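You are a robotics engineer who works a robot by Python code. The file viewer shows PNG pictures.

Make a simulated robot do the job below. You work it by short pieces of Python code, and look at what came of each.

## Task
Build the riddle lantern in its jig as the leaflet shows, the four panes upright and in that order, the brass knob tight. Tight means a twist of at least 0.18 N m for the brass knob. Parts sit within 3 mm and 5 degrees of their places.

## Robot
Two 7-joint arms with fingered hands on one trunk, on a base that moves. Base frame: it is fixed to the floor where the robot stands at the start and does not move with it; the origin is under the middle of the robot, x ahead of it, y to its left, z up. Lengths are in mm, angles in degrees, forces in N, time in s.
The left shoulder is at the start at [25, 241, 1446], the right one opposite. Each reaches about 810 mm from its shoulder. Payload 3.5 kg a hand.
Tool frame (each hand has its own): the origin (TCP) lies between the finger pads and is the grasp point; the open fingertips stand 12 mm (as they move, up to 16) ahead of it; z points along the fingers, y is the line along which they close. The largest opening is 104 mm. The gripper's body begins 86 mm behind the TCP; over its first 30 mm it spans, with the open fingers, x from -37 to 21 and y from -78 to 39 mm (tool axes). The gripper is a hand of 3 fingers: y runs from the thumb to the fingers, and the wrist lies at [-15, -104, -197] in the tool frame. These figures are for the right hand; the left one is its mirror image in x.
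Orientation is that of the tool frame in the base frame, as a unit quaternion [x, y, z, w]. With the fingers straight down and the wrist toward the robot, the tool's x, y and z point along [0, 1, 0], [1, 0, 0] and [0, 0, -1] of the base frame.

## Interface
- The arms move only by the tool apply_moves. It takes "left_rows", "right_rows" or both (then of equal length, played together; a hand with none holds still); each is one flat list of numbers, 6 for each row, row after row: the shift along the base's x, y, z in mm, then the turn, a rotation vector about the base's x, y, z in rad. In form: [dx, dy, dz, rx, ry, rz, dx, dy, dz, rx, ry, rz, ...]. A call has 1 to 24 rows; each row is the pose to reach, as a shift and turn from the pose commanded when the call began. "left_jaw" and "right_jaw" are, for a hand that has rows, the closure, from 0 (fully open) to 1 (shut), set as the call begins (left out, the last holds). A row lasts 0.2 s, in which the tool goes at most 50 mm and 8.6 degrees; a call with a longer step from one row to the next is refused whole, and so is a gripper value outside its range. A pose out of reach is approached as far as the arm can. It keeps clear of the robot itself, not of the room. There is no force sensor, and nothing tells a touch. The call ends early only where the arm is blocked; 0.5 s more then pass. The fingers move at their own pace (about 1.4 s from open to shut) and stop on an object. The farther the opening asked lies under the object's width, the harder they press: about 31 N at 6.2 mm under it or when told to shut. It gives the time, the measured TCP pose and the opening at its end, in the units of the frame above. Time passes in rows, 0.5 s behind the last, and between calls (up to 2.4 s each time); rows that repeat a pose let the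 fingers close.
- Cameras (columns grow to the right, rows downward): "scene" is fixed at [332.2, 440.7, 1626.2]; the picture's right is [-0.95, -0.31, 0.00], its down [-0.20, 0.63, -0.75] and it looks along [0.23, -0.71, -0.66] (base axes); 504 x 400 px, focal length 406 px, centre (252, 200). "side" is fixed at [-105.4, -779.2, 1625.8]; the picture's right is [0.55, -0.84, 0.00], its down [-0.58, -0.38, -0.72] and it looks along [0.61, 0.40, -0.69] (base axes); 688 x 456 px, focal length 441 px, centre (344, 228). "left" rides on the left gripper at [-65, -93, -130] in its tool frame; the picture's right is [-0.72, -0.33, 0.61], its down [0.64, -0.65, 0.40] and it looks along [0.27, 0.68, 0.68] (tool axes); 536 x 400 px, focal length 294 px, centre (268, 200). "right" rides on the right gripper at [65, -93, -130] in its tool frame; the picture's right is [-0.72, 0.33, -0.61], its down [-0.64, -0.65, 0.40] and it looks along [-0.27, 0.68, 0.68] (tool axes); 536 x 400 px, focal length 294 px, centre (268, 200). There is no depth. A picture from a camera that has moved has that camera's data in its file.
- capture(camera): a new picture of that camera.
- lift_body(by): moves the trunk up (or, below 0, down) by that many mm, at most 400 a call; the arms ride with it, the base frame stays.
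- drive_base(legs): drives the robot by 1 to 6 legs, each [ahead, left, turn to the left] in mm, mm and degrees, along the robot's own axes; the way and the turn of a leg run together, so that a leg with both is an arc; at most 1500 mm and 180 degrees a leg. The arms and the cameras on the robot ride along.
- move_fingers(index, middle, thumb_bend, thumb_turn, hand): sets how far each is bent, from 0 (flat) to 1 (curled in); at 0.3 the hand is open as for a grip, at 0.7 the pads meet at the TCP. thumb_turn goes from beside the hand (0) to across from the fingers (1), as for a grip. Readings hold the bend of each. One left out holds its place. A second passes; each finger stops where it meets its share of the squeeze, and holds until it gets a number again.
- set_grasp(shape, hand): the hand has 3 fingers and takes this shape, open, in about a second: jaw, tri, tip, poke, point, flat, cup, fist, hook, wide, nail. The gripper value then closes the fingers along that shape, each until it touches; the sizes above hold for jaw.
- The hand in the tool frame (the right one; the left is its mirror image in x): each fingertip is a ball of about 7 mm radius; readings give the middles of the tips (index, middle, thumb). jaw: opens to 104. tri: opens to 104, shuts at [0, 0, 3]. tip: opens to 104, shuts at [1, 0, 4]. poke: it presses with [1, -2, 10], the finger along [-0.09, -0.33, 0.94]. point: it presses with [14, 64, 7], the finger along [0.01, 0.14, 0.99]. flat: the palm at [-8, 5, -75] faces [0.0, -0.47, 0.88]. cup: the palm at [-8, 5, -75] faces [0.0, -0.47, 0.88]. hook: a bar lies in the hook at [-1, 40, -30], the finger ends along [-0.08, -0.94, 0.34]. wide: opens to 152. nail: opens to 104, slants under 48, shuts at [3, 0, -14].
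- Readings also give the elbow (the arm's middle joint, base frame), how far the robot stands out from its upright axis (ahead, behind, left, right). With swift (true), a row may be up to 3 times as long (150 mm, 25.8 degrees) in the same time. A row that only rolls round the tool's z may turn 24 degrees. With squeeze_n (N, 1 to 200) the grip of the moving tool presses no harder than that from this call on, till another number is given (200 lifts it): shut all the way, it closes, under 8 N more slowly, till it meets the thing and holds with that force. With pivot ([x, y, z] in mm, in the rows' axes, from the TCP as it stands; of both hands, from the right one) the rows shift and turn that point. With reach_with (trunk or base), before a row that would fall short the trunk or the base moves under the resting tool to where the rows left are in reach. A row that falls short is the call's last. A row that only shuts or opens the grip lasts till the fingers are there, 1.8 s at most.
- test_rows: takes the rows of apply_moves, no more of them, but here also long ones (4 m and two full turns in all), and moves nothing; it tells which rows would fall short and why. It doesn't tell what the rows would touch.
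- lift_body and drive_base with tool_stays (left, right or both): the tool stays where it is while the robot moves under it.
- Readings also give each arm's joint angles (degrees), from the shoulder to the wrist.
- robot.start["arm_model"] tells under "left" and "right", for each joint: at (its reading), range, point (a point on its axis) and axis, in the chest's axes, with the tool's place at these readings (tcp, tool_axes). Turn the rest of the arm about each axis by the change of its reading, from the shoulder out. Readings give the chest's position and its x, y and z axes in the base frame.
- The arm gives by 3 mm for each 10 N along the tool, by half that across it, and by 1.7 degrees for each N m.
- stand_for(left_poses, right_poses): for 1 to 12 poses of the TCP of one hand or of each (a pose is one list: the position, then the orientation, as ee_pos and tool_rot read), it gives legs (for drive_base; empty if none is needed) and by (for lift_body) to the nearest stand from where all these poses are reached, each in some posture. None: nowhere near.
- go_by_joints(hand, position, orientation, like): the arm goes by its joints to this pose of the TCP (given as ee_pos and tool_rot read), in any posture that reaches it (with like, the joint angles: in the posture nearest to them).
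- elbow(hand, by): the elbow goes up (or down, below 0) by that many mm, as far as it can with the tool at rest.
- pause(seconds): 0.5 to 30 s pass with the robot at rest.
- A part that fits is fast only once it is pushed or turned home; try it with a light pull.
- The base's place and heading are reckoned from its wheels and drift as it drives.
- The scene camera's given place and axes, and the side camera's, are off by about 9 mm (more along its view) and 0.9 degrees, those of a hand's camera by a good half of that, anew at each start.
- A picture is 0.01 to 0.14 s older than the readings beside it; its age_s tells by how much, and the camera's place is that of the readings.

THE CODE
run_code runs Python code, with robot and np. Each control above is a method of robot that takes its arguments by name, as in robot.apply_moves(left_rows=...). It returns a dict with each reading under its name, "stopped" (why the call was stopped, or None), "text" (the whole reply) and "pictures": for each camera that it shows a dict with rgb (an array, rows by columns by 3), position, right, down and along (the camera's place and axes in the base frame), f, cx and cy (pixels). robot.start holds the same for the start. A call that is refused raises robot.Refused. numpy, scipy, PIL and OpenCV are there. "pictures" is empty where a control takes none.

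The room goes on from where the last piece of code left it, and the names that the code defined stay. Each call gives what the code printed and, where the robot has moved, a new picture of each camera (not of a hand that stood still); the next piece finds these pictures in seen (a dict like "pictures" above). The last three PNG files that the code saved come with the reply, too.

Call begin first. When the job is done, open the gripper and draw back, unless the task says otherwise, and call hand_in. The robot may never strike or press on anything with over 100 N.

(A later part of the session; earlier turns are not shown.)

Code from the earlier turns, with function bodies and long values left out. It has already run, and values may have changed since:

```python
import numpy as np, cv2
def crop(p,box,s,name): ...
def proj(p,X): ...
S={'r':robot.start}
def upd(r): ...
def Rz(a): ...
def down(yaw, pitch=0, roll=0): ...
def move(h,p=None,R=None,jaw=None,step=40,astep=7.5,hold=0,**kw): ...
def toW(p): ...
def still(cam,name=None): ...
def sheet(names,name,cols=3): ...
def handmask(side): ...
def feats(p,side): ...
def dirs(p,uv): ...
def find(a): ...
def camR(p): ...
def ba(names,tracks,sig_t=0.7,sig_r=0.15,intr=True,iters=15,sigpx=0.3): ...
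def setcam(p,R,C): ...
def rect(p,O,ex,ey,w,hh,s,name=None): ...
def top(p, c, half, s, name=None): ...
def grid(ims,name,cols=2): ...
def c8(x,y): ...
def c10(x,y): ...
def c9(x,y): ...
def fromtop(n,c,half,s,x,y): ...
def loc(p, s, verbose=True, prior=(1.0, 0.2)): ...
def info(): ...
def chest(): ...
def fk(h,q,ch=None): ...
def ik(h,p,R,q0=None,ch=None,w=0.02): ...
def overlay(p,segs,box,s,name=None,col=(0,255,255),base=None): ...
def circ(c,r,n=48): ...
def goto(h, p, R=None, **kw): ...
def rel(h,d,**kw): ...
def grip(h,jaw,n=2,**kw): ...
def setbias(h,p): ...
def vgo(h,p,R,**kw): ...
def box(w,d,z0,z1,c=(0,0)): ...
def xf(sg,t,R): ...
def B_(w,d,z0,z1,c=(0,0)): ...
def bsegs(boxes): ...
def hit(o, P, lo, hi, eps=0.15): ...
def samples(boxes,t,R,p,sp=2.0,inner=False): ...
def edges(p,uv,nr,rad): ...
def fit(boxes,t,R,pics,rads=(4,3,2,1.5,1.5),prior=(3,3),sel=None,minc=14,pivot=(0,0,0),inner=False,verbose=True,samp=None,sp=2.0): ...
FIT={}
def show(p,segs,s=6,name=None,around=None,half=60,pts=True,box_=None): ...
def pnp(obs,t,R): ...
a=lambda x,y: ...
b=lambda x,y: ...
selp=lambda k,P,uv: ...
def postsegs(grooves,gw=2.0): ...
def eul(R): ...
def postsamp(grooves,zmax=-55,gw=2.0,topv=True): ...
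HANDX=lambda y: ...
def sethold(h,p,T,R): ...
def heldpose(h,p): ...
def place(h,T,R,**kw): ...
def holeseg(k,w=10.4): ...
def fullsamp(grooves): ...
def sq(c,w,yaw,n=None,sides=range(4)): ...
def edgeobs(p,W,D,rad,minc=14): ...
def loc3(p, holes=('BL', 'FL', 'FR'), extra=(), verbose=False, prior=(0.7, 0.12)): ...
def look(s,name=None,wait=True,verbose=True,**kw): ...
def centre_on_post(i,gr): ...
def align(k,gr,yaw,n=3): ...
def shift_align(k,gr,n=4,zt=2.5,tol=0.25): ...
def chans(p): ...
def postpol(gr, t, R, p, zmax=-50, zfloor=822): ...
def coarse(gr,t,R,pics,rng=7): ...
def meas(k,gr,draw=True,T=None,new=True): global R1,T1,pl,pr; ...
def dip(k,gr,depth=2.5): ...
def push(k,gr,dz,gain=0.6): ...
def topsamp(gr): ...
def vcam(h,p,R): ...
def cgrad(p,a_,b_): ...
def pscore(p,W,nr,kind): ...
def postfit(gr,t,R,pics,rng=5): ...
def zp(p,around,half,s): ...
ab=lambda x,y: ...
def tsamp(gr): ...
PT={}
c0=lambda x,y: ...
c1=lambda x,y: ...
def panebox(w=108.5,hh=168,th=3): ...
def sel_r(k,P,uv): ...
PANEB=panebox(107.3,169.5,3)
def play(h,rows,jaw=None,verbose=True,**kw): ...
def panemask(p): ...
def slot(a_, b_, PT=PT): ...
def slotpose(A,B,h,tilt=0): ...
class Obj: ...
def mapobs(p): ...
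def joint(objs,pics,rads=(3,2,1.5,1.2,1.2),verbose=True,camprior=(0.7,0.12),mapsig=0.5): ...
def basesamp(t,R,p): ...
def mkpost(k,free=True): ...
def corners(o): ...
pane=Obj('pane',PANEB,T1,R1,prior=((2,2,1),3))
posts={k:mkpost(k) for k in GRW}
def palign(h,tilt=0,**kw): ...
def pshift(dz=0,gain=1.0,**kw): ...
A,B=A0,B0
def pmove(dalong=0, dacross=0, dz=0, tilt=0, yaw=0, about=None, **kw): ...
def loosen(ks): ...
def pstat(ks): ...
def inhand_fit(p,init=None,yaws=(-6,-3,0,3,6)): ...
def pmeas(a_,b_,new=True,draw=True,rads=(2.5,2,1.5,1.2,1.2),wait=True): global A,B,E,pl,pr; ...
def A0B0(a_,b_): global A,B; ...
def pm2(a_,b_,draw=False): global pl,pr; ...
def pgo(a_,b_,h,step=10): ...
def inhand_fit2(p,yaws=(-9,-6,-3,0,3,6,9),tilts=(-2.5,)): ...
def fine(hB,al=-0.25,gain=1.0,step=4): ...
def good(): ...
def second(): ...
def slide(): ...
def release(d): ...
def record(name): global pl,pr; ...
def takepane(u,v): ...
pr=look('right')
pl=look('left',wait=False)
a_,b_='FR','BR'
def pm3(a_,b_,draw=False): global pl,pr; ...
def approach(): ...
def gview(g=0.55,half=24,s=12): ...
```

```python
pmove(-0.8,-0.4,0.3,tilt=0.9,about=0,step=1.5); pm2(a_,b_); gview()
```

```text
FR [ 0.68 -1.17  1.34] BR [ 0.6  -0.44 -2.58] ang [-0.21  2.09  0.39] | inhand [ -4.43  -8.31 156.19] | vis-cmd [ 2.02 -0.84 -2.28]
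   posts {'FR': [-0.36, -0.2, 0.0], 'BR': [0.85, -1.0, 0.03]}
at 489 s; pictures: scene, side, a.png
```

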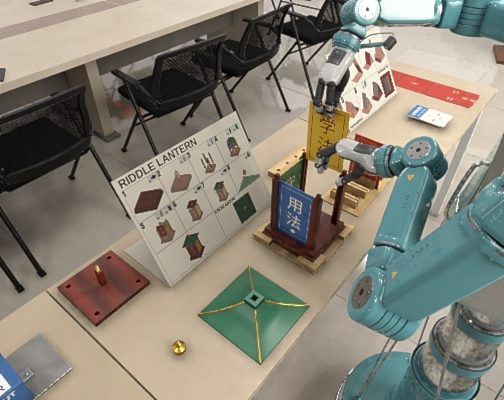

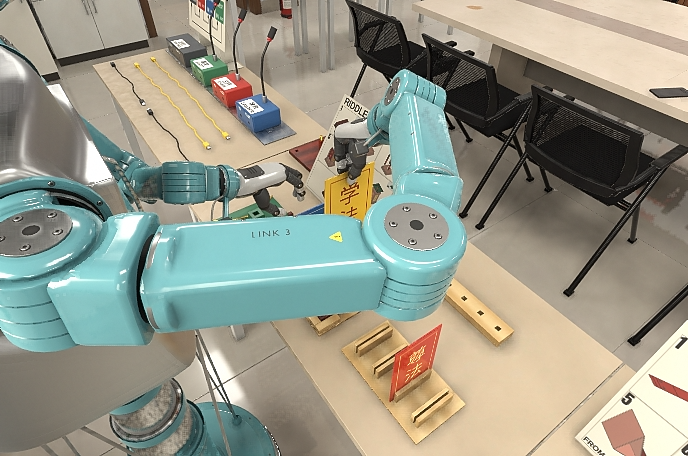

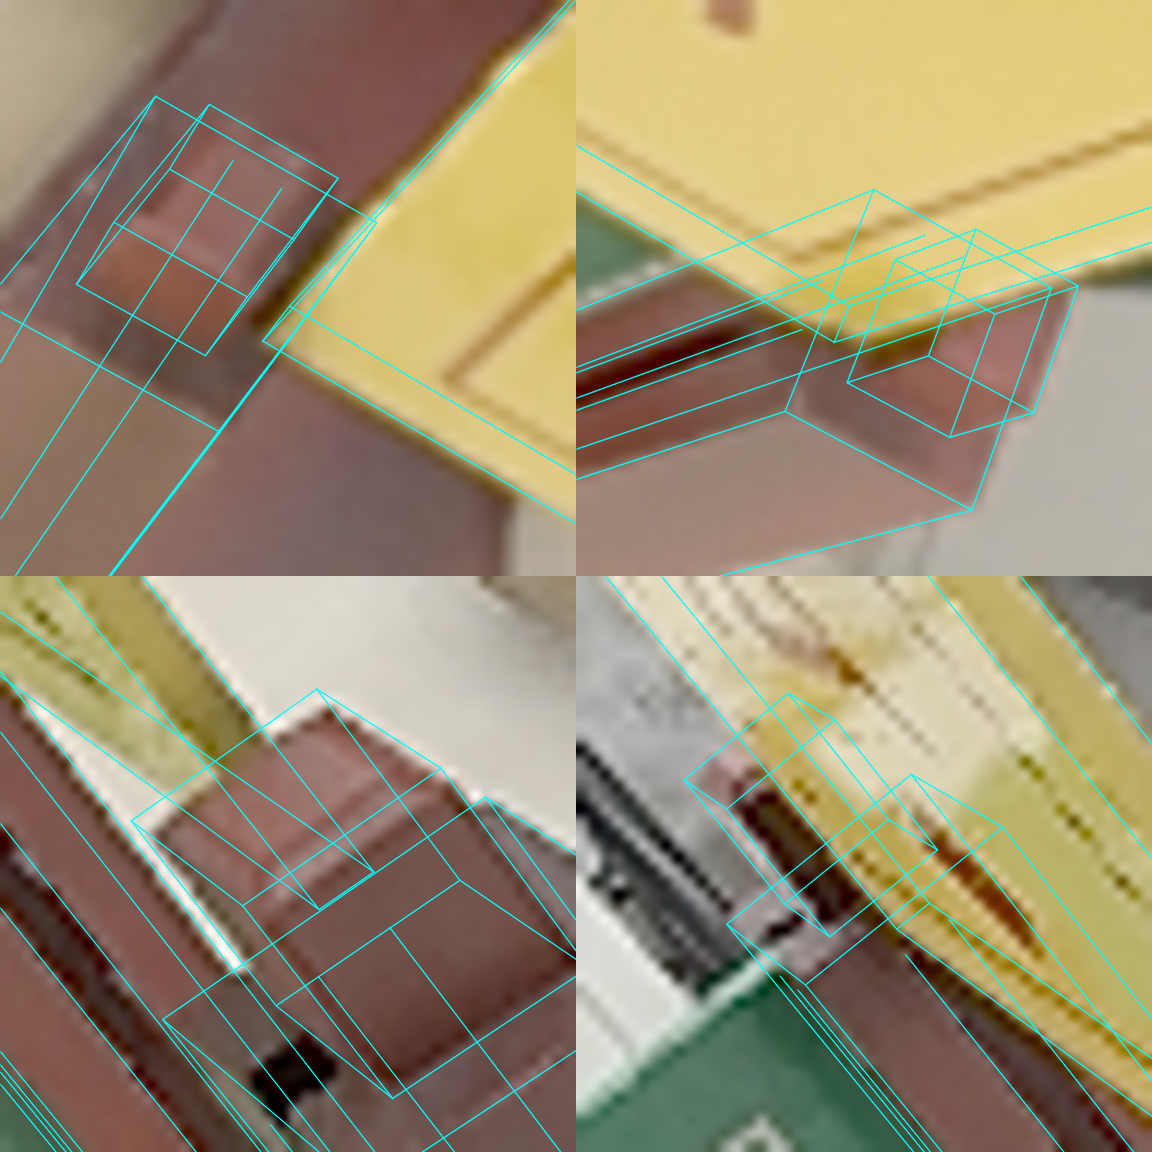

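```python
second(); gview()
```

```text
FR [0.72 0.37 1.27] BR [ 0.66  0.06 -2.38] ang [-0.38  1.95 -0.17] | inhand [ -4.71  -8.71 156.24] | vis-cmd [ 1.97 -0.07 -2.37]
   posts {'FR': [-0.38, -0.21, 0.03], 'BR': [0.52, -0.09, 0.03]}
FR [-0.19  0.65  0.08] BR [-0.29  0.83 -4.43] ang [-0.17  2.41  0.1 ] | inhand [ -3.34  -7.86 158.08] | vis-cmd [ 2.29 -0.16 -2.64]
   posts {'FR': [-0.42, -0.16, 0.01], 'BR': [-0.7, 0.62, 0.03]}
FR [ 0.5   0.46 -2.15] BR [ 0.41  0.19 -6.33] ang [-0.84  2.23 -0.14] | inhand [ -4.33  -7.41 160.71] | vis-cmd [ 2.07 -0.6  -3.54]
   posts {'FR': [-0.28, -0.18, 0.05], 'BR': [-0.23, -0.01, 0.03]}
FR [0.47 0.48 1.67] BR [ 0.39  0.23 -2.53] ang [-0.79  2.24 -0.13] | inhand [ -4.43  -7.24 161.28] | vis-cmd [ 2.35 -0.55 -2.93]
   posts {'FR': [-0.33, -0.24, 0.03], 'BR': [-0.13, -0.2, 0.03]}
FR [0.51 0.42 1.32] BR [ 0.42  0.19 -2.88] ang [-0.8   2.24 -0.12] | inhand [ -4.43  -7.3  161.48] | vis-cmd [ 2.59 -0.18 -3.01]
   posts {'FR': [-0.35, -0.27, 0.04], 'BR': [-0.18, -0.18, 0.03]}
Traceback (most recent call last):
  File "code127", line 1, in <module>
    second(); gview()
    ~~~~~~^^
  File "code116", line 5, in second
    else: raise RuntimeError('no settle')
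          ^^^^^^^^^^^^^^^^^^^^^^^^^^^^^^^
RuntimeError: no settle
at 494 s; pictures: scene, right, side
```

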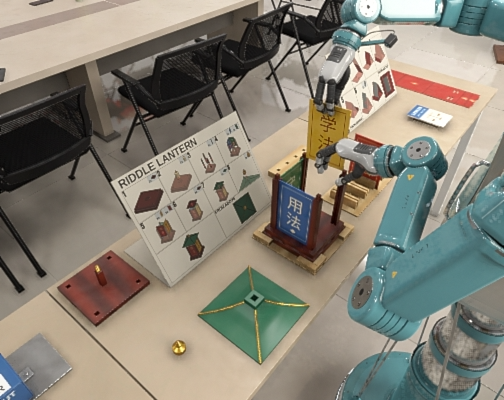

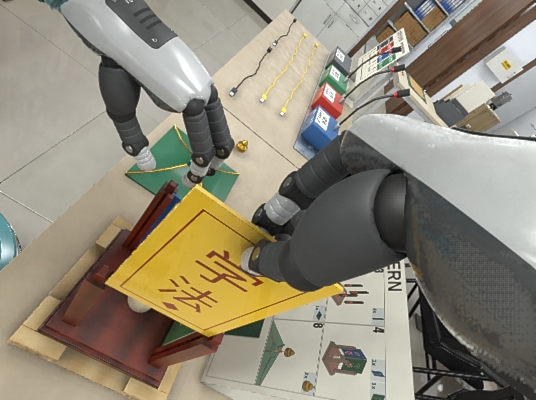

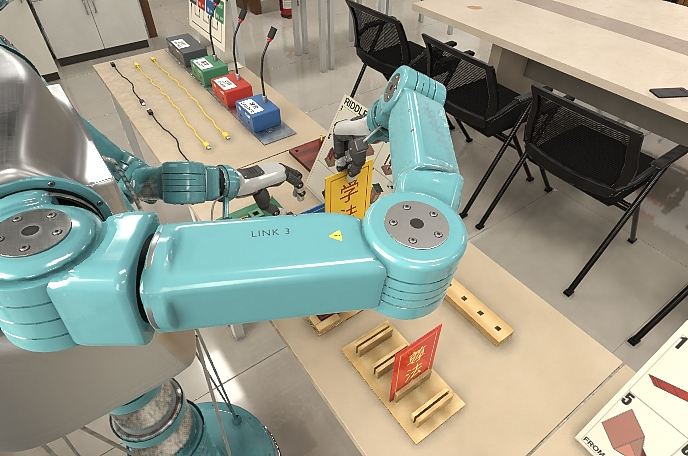

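```python
pm3(a_,b_); gview()
show(pr,pane.world(),4,'b.png',box_=(90,150,370,360),pts=False)
show(pl,pane.world(),4,'c.png',box_=(260,0,536,230),pts=False)
```

```text
FR [ 0.23 -4.62  7.06] BR [0.03 0.31 2.67] ang [-0.61  2.34  2.63] | inhand [ -3.87  -9.53 156.09] | vis-cmd [ 2.71  0.08 -2.66]
   sc 222 tips [[6.2, 4.8, 4.1], [-12.0, 6.8, 2.9], [-1.3, -5.9, 2.7]] 494.9
at 495 s; pictures: scene, side, a.png, b.png, c.png
```

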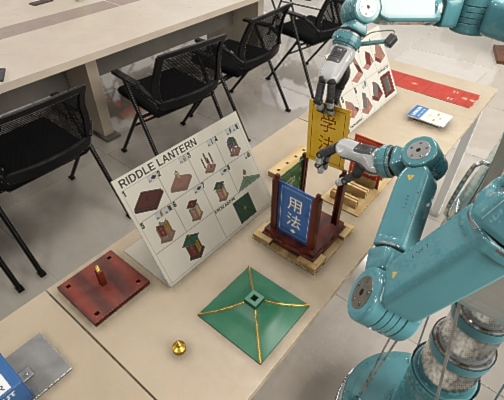

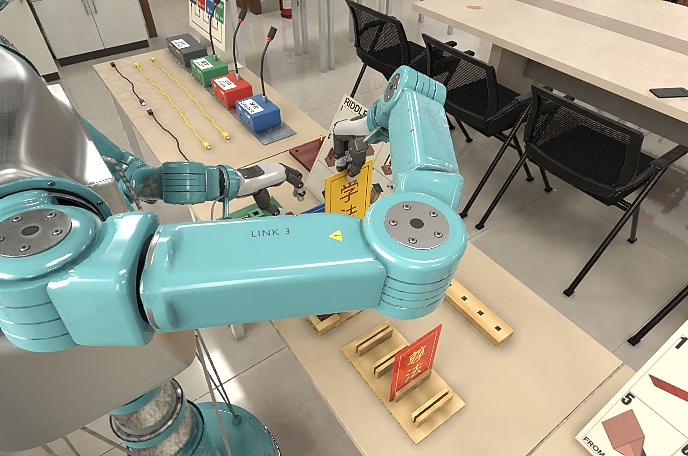

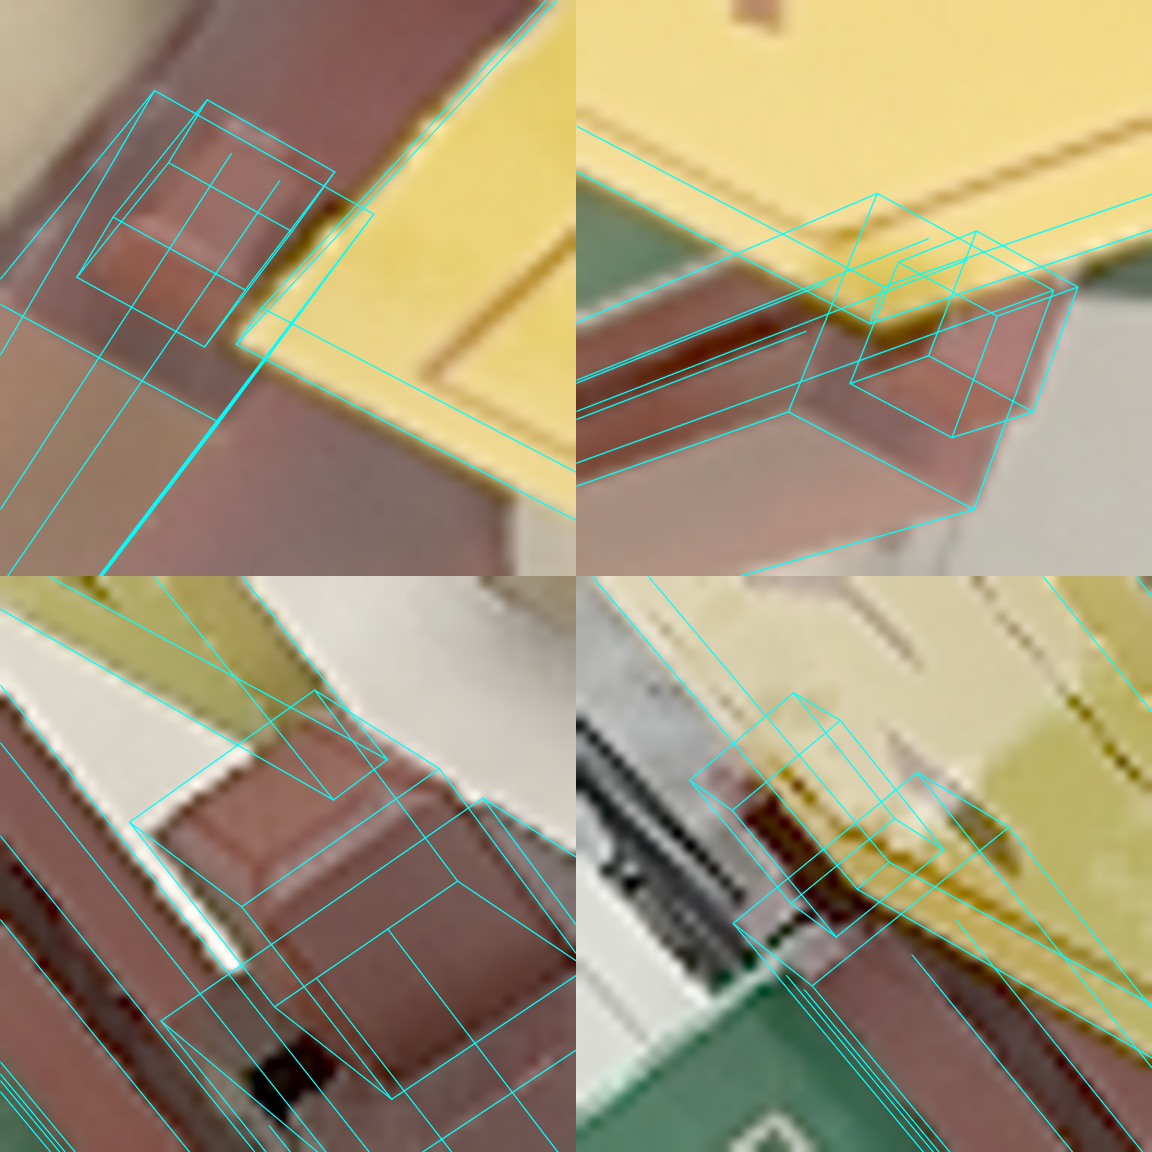

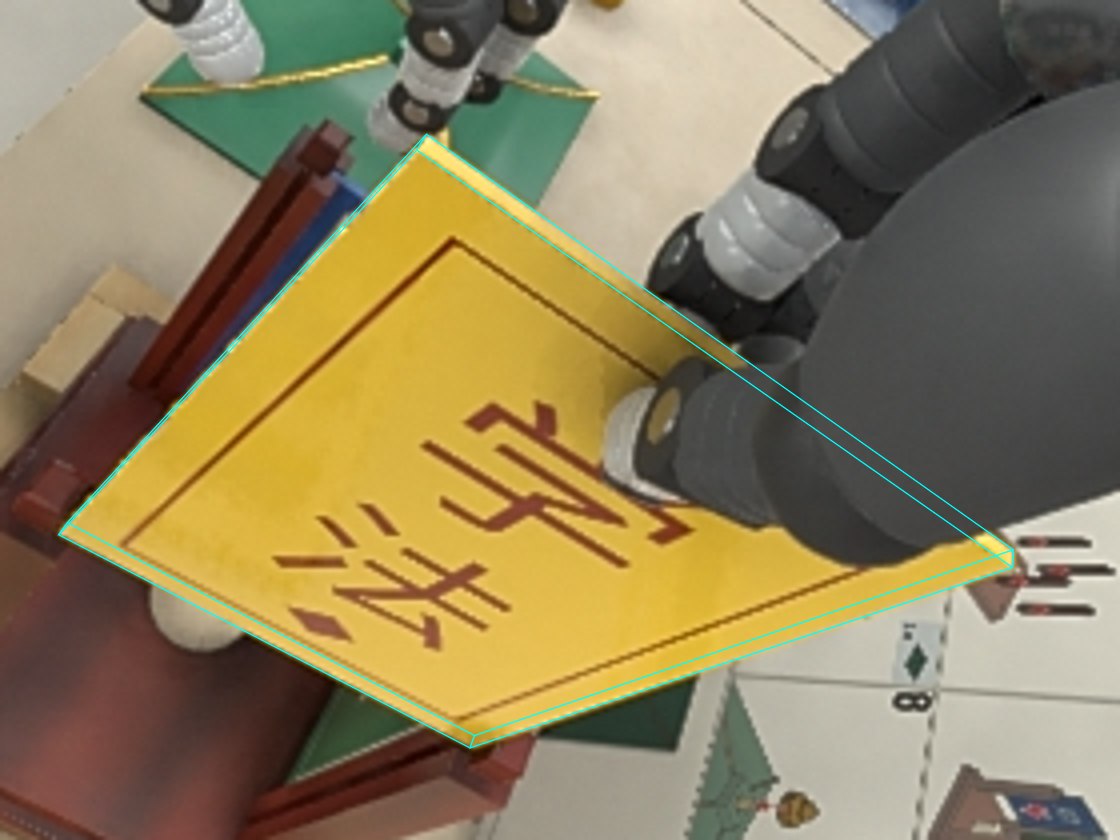

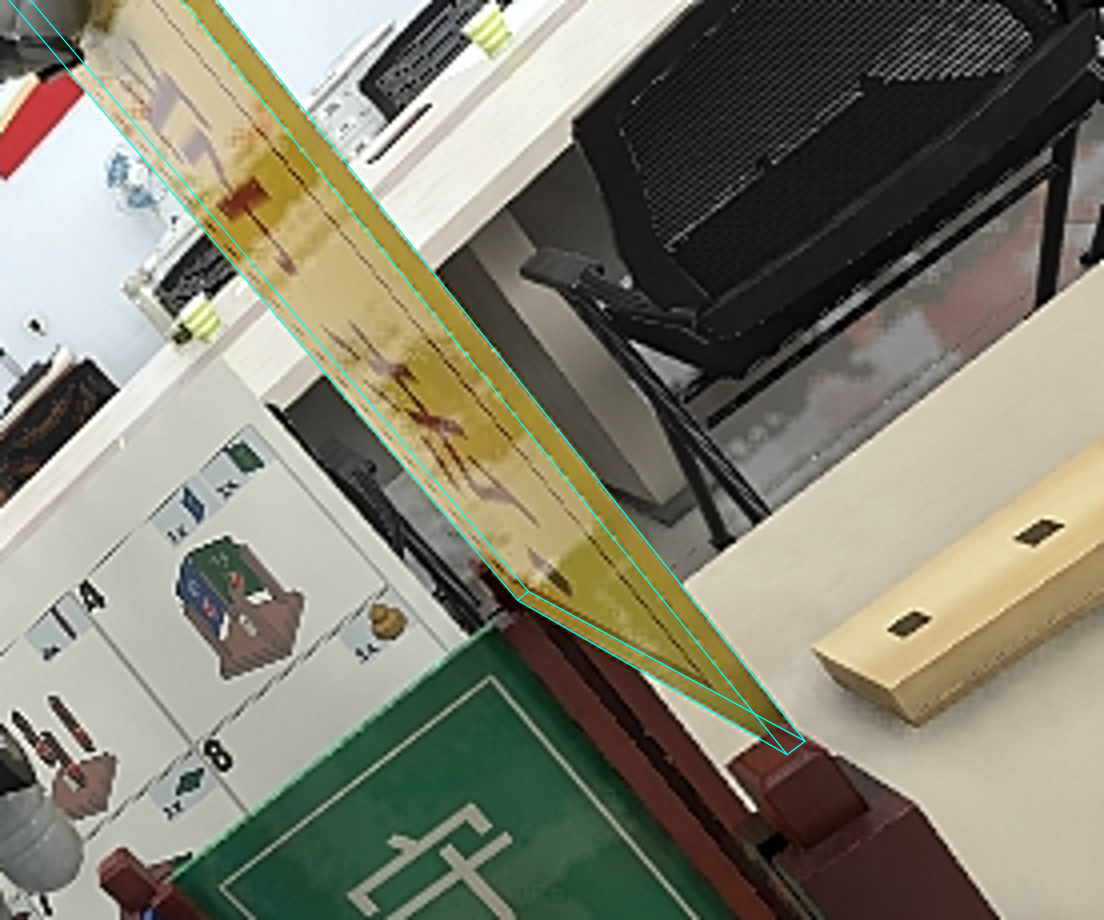

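```python
import time
t0=time.time()
def pm4(a_,b_,draw=False):
    global pr,pl
    pr=look('right',verbose=False);pl=look('left',wait=False,verbose=False);panemask(pr);panemask(pl)
    t,Q=pr['vt']; T0,R0=heldpose('right',pr); best=None
    for yw in(0,-2.5,2.5,-5,5):
        T,R=fit(PANEB,T0,R0*Rz(yw),[pr],rads=(5,3,2,1.5,1.2),prior=((2,2,0.5),4),verbose=False)
        q,P,u,nr=FIT['obs'][0];sc=(np.abs(((proj(pr,T+R.apply(P))-u)*nr).sum(1))<0.4).sum()
        if best is None or sc>best[0]: best=(sc,T,R)
    sc,pane.t,pane.R=best
    pmeas(a_,b_,new=False,draw=draw); print('   sc',sc,{k:np.round(posts[k].t-PT[k][0],2).tolist() for k in(a_,b_)}); return E
def enter():
    loosen([b_]); stage=0
    for it in range(14):
        if E[1,2]>-1.8:
            if E[1,2]<0.5: pmove(0,0,-2.0,step=1) if stage==1 else pmove(0,0,3,step=1.5); stage+=1
            elif abs(E[1,1])<0.28 and abs(E[0,1])<1.5 and -0.75<E[:,0].mean()<0.3 and E[1,2]<4.5:
                pmove(0,0,-E[1,2]-2.3,step=1.5); stage=1
            else: fine(2.0,gain=0.85); stage=0
        elif E[0,2]>-1.8:
            if E[0,2]<0.3: print('second corner near shoulder'); return
            if abs(E[0,1])<0.33 and -0.45<E[0,0]<0.8: pmove(0,0,-E[0,2]-2.5,step=1.5); loosen([a_,b_])
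            else: pmove((0.15-E[0,0])*0.85,-E[0,1]*0.85,1.4-E[0,2],step=2) if abs(E[0,1]-E[1,1])<1.5 else pmove(0,-E[1,1]*0.5,1.4-E[0,2],yaw=-np.degrees((E[1,1]-E[0,1])/107.3),about=1,step=2)
        else: print('both in'); return
        pm4(a_,b_)
    print('not in yet')
enter(); gview(); print(time.time()-t0)
```

```text
FR [-1.19 -0.17  6.81] BR [-1.28  0.64  2.42] ang [-0.44  2.35  0.43] | inhand [ -4.19  -9.53 156.07] | vis-cmd [ 1.62  0.26 -2.27]
   sc 195 {'FR': [-0.52, -0.25, -0.01], 'BR': [-0.18, -0.09, 0.03]}
FR [-0.3   0.06  6.49] BR [-0.4  -0.04  1.96] ang [-0.45  2.42 -0.05] | inhand [ -3.88  -9.58 156.04] | vis-cmd [ 1.98  0.41 -2.26]
   sc 221 {'FR': [-0.19, -0.12, 0.03], 'BR': [-0.25, 0.03, 0.04]}
FR [-0.84 -0.37  1.69] BR [-0.94 -0.55 -2.98] ang [-0.34  2.5  -0.1 ] | inhand [ -3.89  -9.29 156.23] | vis-cmd [ 1.35 -0.54 -2.7 ]
   sc 215 {'FR': [-0.26, -0.14, 0.02], 'BR': [-0.28, -0.13, 0.03]}
FR [-0.09 -0.06  1.55] BR [-0.2  -0.26 -3.31] ang [-0.45  2.59 -0.11] | inhand [ -3.85  -9.61 156.25] | vis-cmd [ 1.7  -0.26 -2.62]
   sc 213 {'FR': [-0.09, -0.16, 0.03], 'BR': [-0.1, -0.05, 0.03]}
FR [ 0.08  0.04 -2.79] BR [-0.02 -0.31 -7.53] ang [-0.45  2.53 -0.19] | inhand [ -3.83  -9.74 156.02] | vis-cmd [ 1.65 -0.37 -3.09]
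   sc 220 {'FR': [-0.0, -0.41, 0.0], 'BR': [-0.44, -0.19, 0.02]}
both in
67.31241369247437
at 501 s; pictures: scene, right, side, a.png
```

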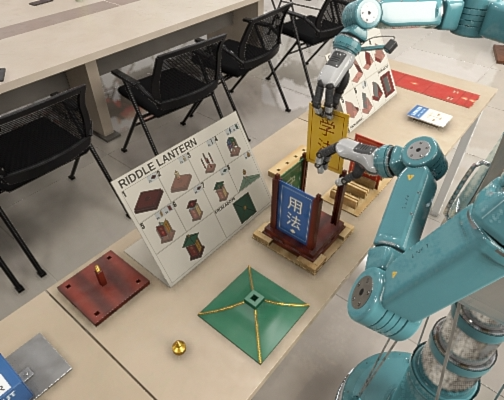

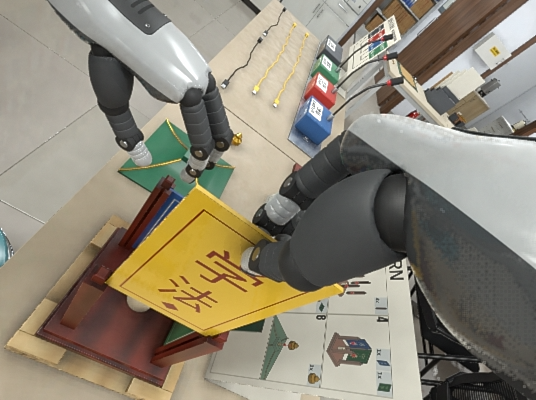

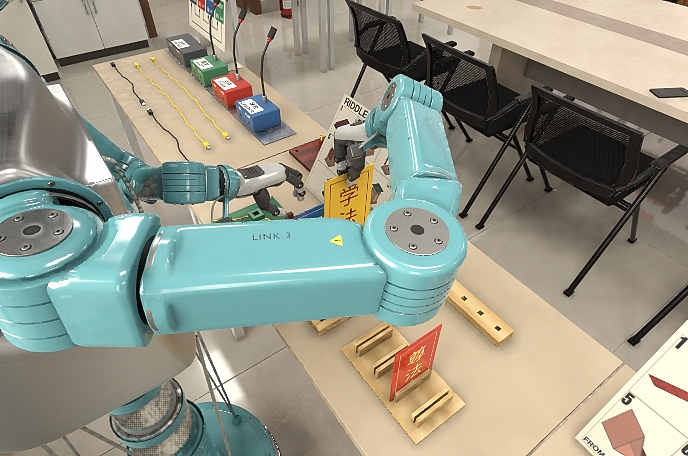

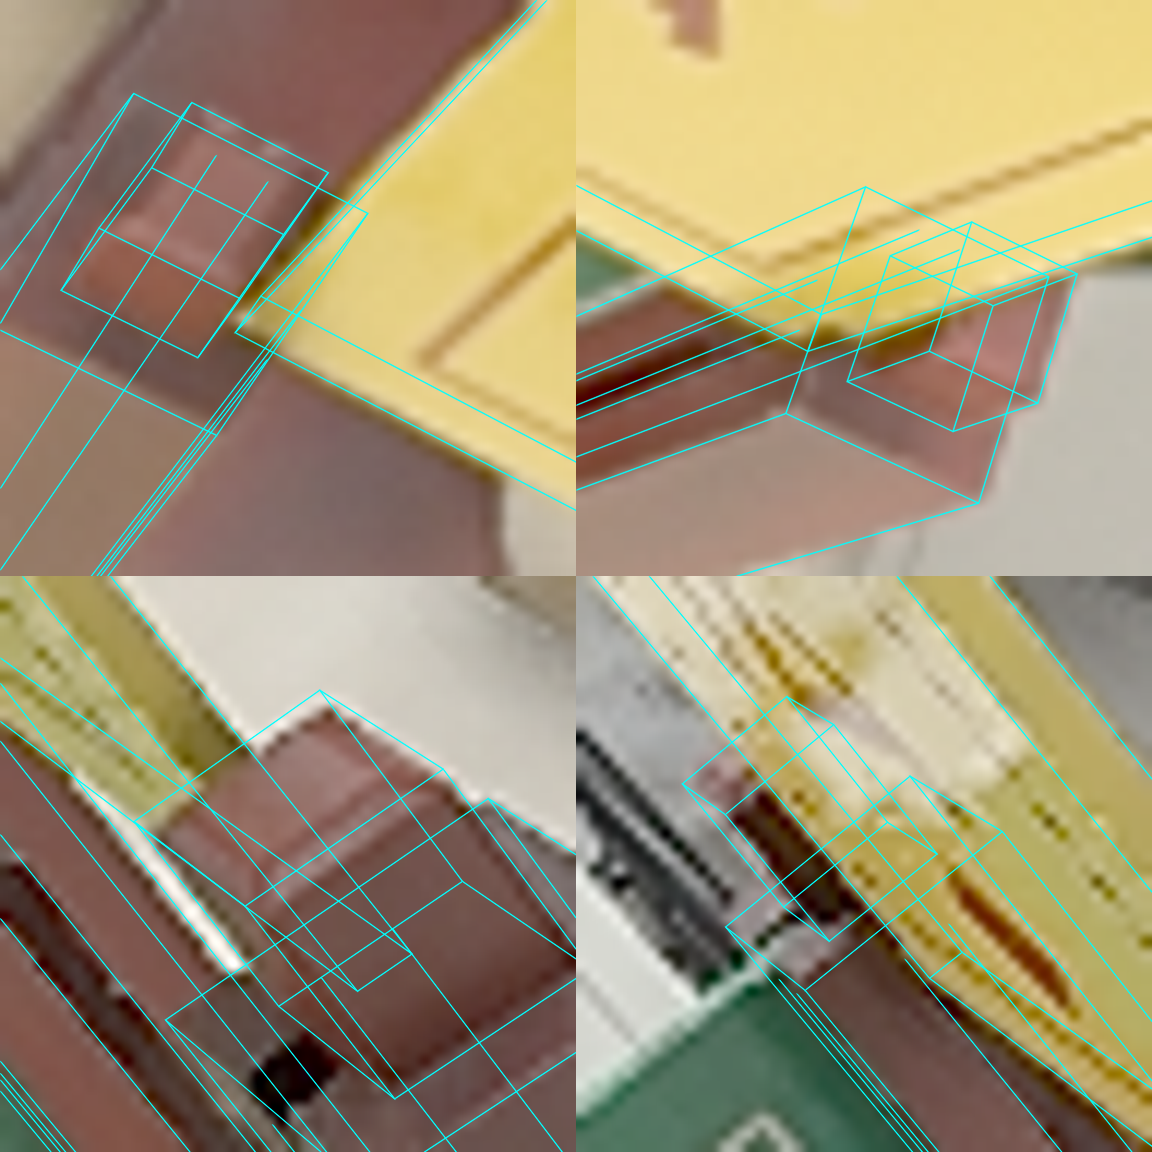

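```python
for hh,st in((-16,3),(-45,6)):
    A0B0(a_,b_); palign(hh,0,step=st,astep=0.6); pm4(a_,b_)
    if not(np.abs(E[:,:2]).max()<1.8 and abs(E[:,2].mean()-hh)<2.2): raise RuntimeError('check')
sethold('right',pr,pane.t,pane.R)
move('left',[470,-115,1060],down(-6,27),step=25)
pgo(a_,b_,-100); pm2(a_,b_); setbias('right',pr)
show(pr,pane.world(),4,'b.png',box_=(60,150,370,380),pts=False)
```

```text
FR [  0.86   0.37 -16.36] BR [  0.86   0.19 -16.36] ang [ 0.08 -0.   -0.1 ] | inhand [ -3.69  -9.7  156.38] | vis-cmd [ 1.97 -0.87 -3.07]
   sc 220 {'FR': [-0.51, -0.42, 0.03], 'BR': [-0.43, -0.33, 0.03]}
FR [  0.1    0.25 -44.23] BR [  0.1    0.27 -44.38] ang [-0.12  0.08  0.01] | inhand [ -3.53 -10.28 156.04] | vis-cmd [ 1.88 -0.01 -2.64]
   sc 188 {'FR': [-0.43, 0.01, 0.03], 'BR': [-0.36, 0.18, 0.04]}
left at [ 469.58 -113.11 1060.7 ] err [-0.42  1.89  0.7 ] [ 0.04  0.04 -0.07] gap 30.1 t 506.1
FR [  0.08   0.45 -99.89] BR [   0.07   -0.32 -101.09] ang [-0.1   0.64 -0.41] | inhand [ -1.92 -10.22 156.79] | vis-cmd [ 2.32 -0.41 -2.37]
   posts {'FR': [-2.87, -1.16, -0.05], 'BR': [0.08, 0.79, 0.01]}
at 508 s; pictures: scene, right, left, side, b.png
```

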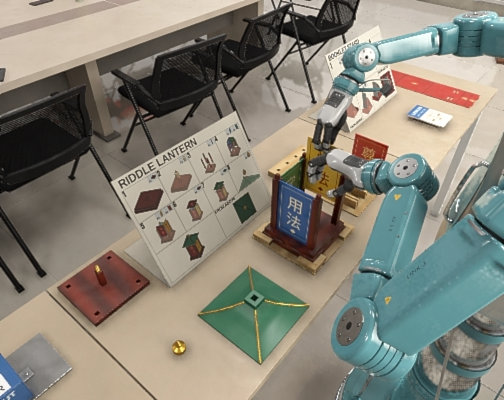

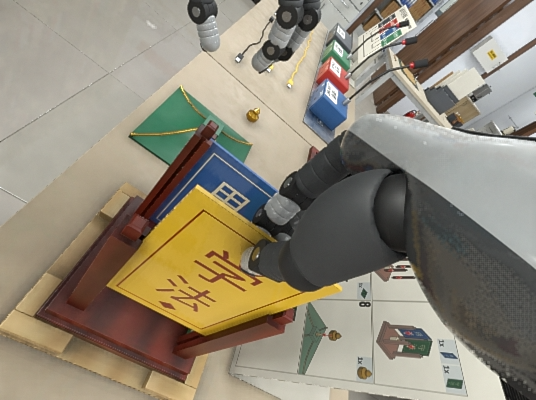

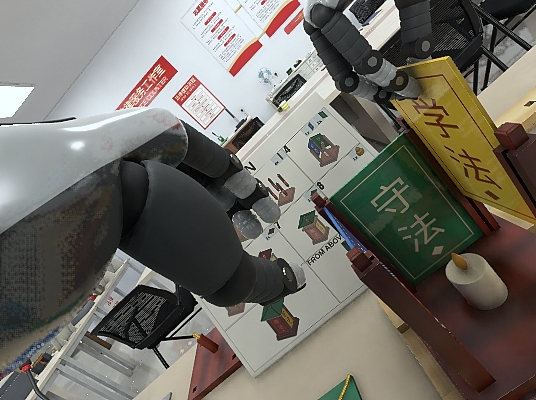

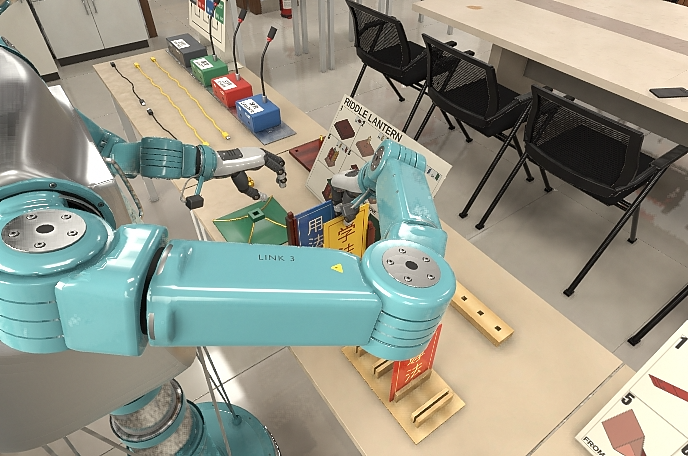

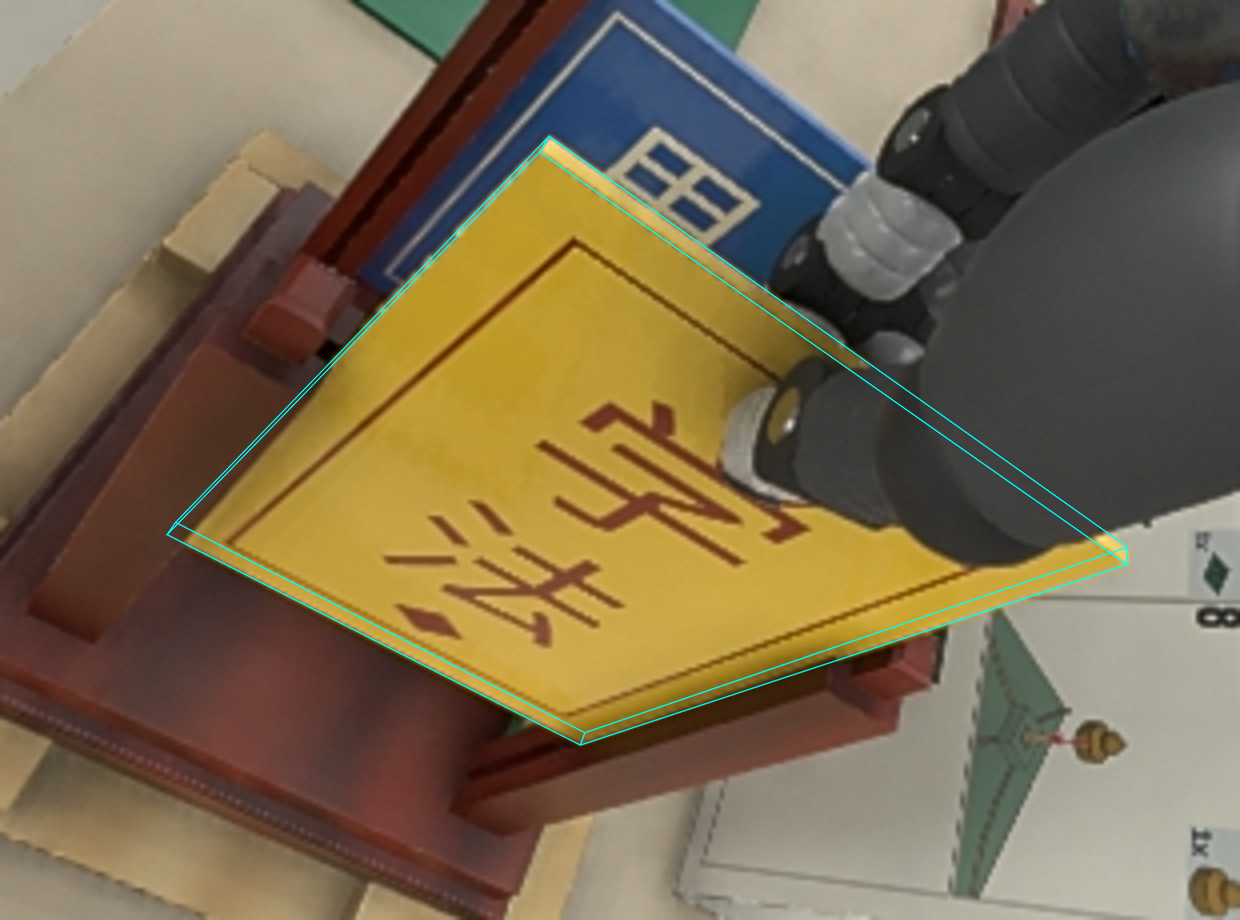

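```python
for hh in(-112,-140,-166):
    sethold('right',pr,pane.t,pane.R); pgo(a_,b_,hh,step=6); pm2(a_,b_)
    if not(np.abs(E[:,:2]).max()<2.4 and abs(E[:,2].mean()-hh)<2.5 and np.abs(posts[a_].t-PT[a_][0]).max()<3.5): break
show(pr,pane.world(),4,'b.png',box_=(60,150,370,380),pts=False)
```

```text
FR [   1.4     0.77 -112.62] BR [   1.39   -0.32 -111.59] ang [ 0.1  -0.55 -0.59] | inhand [ -2.92  -9.65 156.32] | vis-cmd [ 1.94 -0.38 -2.99]
   posts {'FR': [-0.59, -0.22, -0.02], 'BR': [-0.01, -0.3, 0.01]}
FR [   2.87    0.14 -141.43] BR [   2.85    0.   -139.42] ang [-0.12 -1.07 -0.07] | inhand [ -6.45 -10.01 156.58] | vis-cmd [ 1.12 -0.06 -3.09]
   posts {'FR': [-0.39, 0.72, -0.02], 'BR': [-0.39, -0.06, 0.04]}
at 512 s; pictures: scene, right, side, b.png
```

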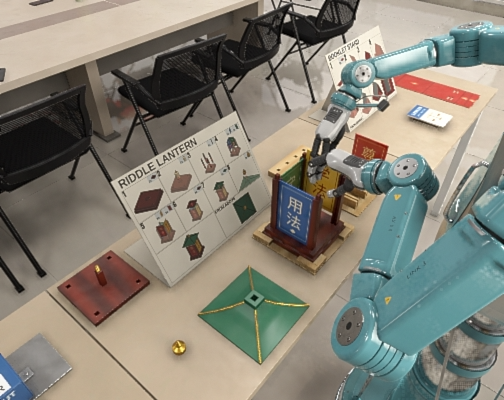

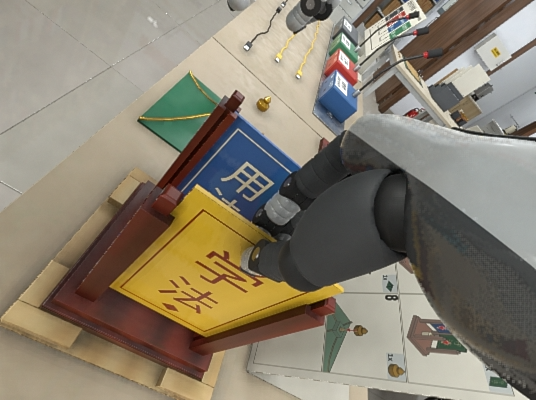

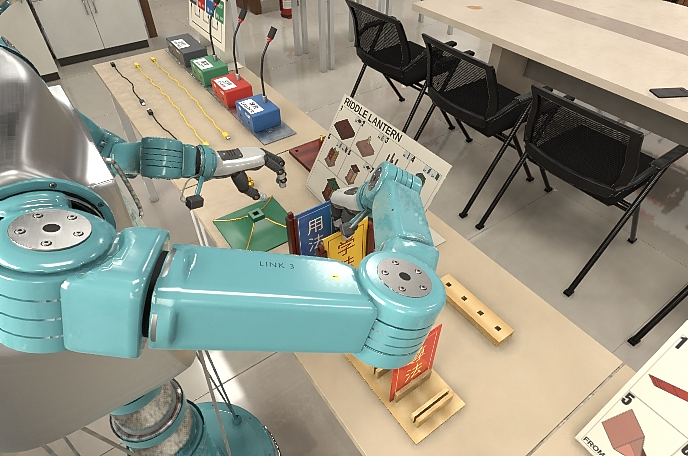

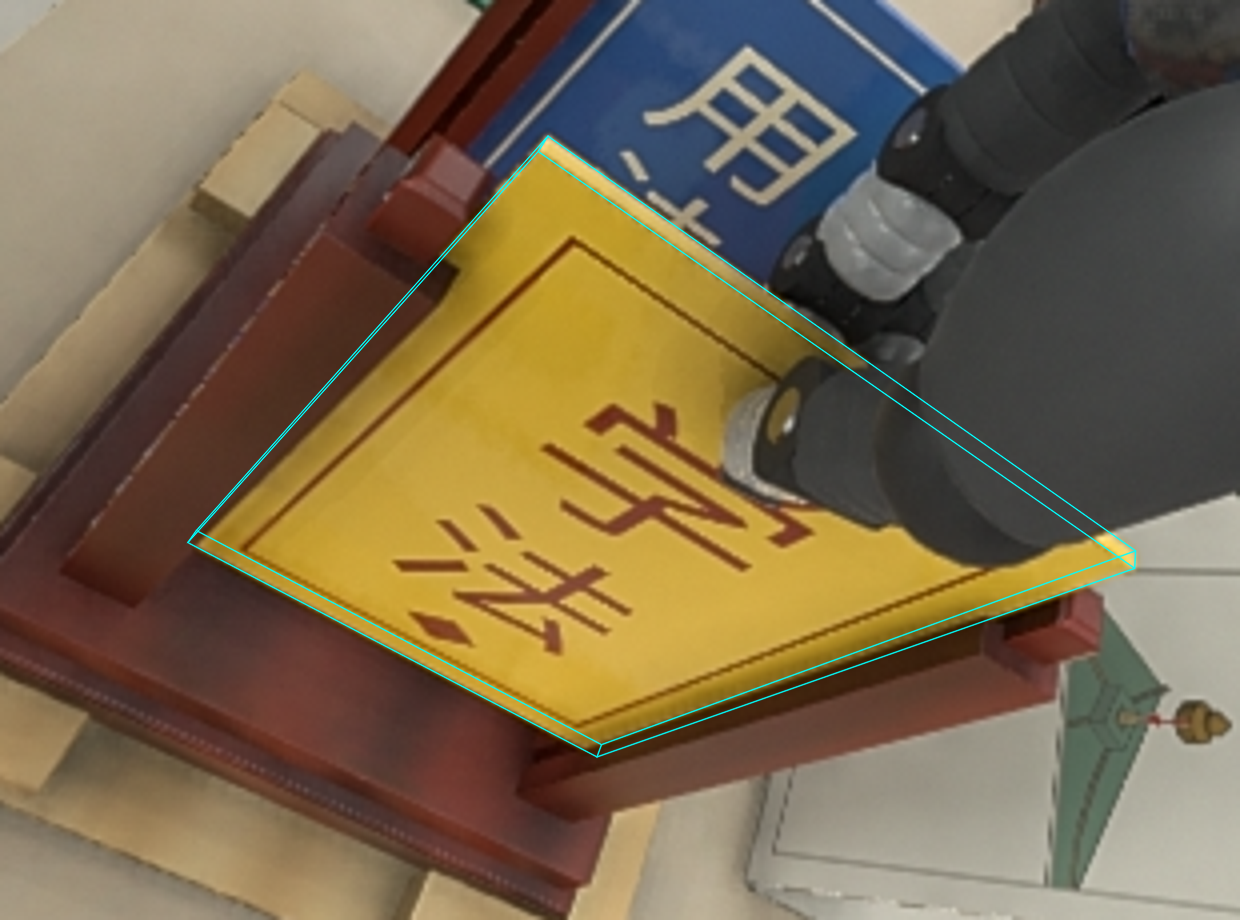

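```python
sethold('right',pr,pane.t,pane.R)
rel('right',[0,0,-26.5],step=5); pm2(a_,b_)
crop(pr,(0,130,380,400),3,'a.png'); crop(pl,(290,40,536,330),3.5,'b.png')
```

```text
right at [ 548.36 -264.12  979.7 ] err [ 1.03 -2.37 -2.57] [-0.33  0.02  0.23] gap 0.1 t 513.4
FR [   1.17    0.61 -166.44] BR [   1.16    0.16 -165.9 ] ang [-0.03 -0.29 -0.24] | inhand [ -4.71  -9.49 156.82] | vis-cmd [ 1.39 -0.26 -2.16]
   posts {'FR': [-0.28, 0.03, -0.04], 'BR': [0.12, 0.49, 0.01]}
at 514 s; pictures: scene, right, side, a.png, b.png
```

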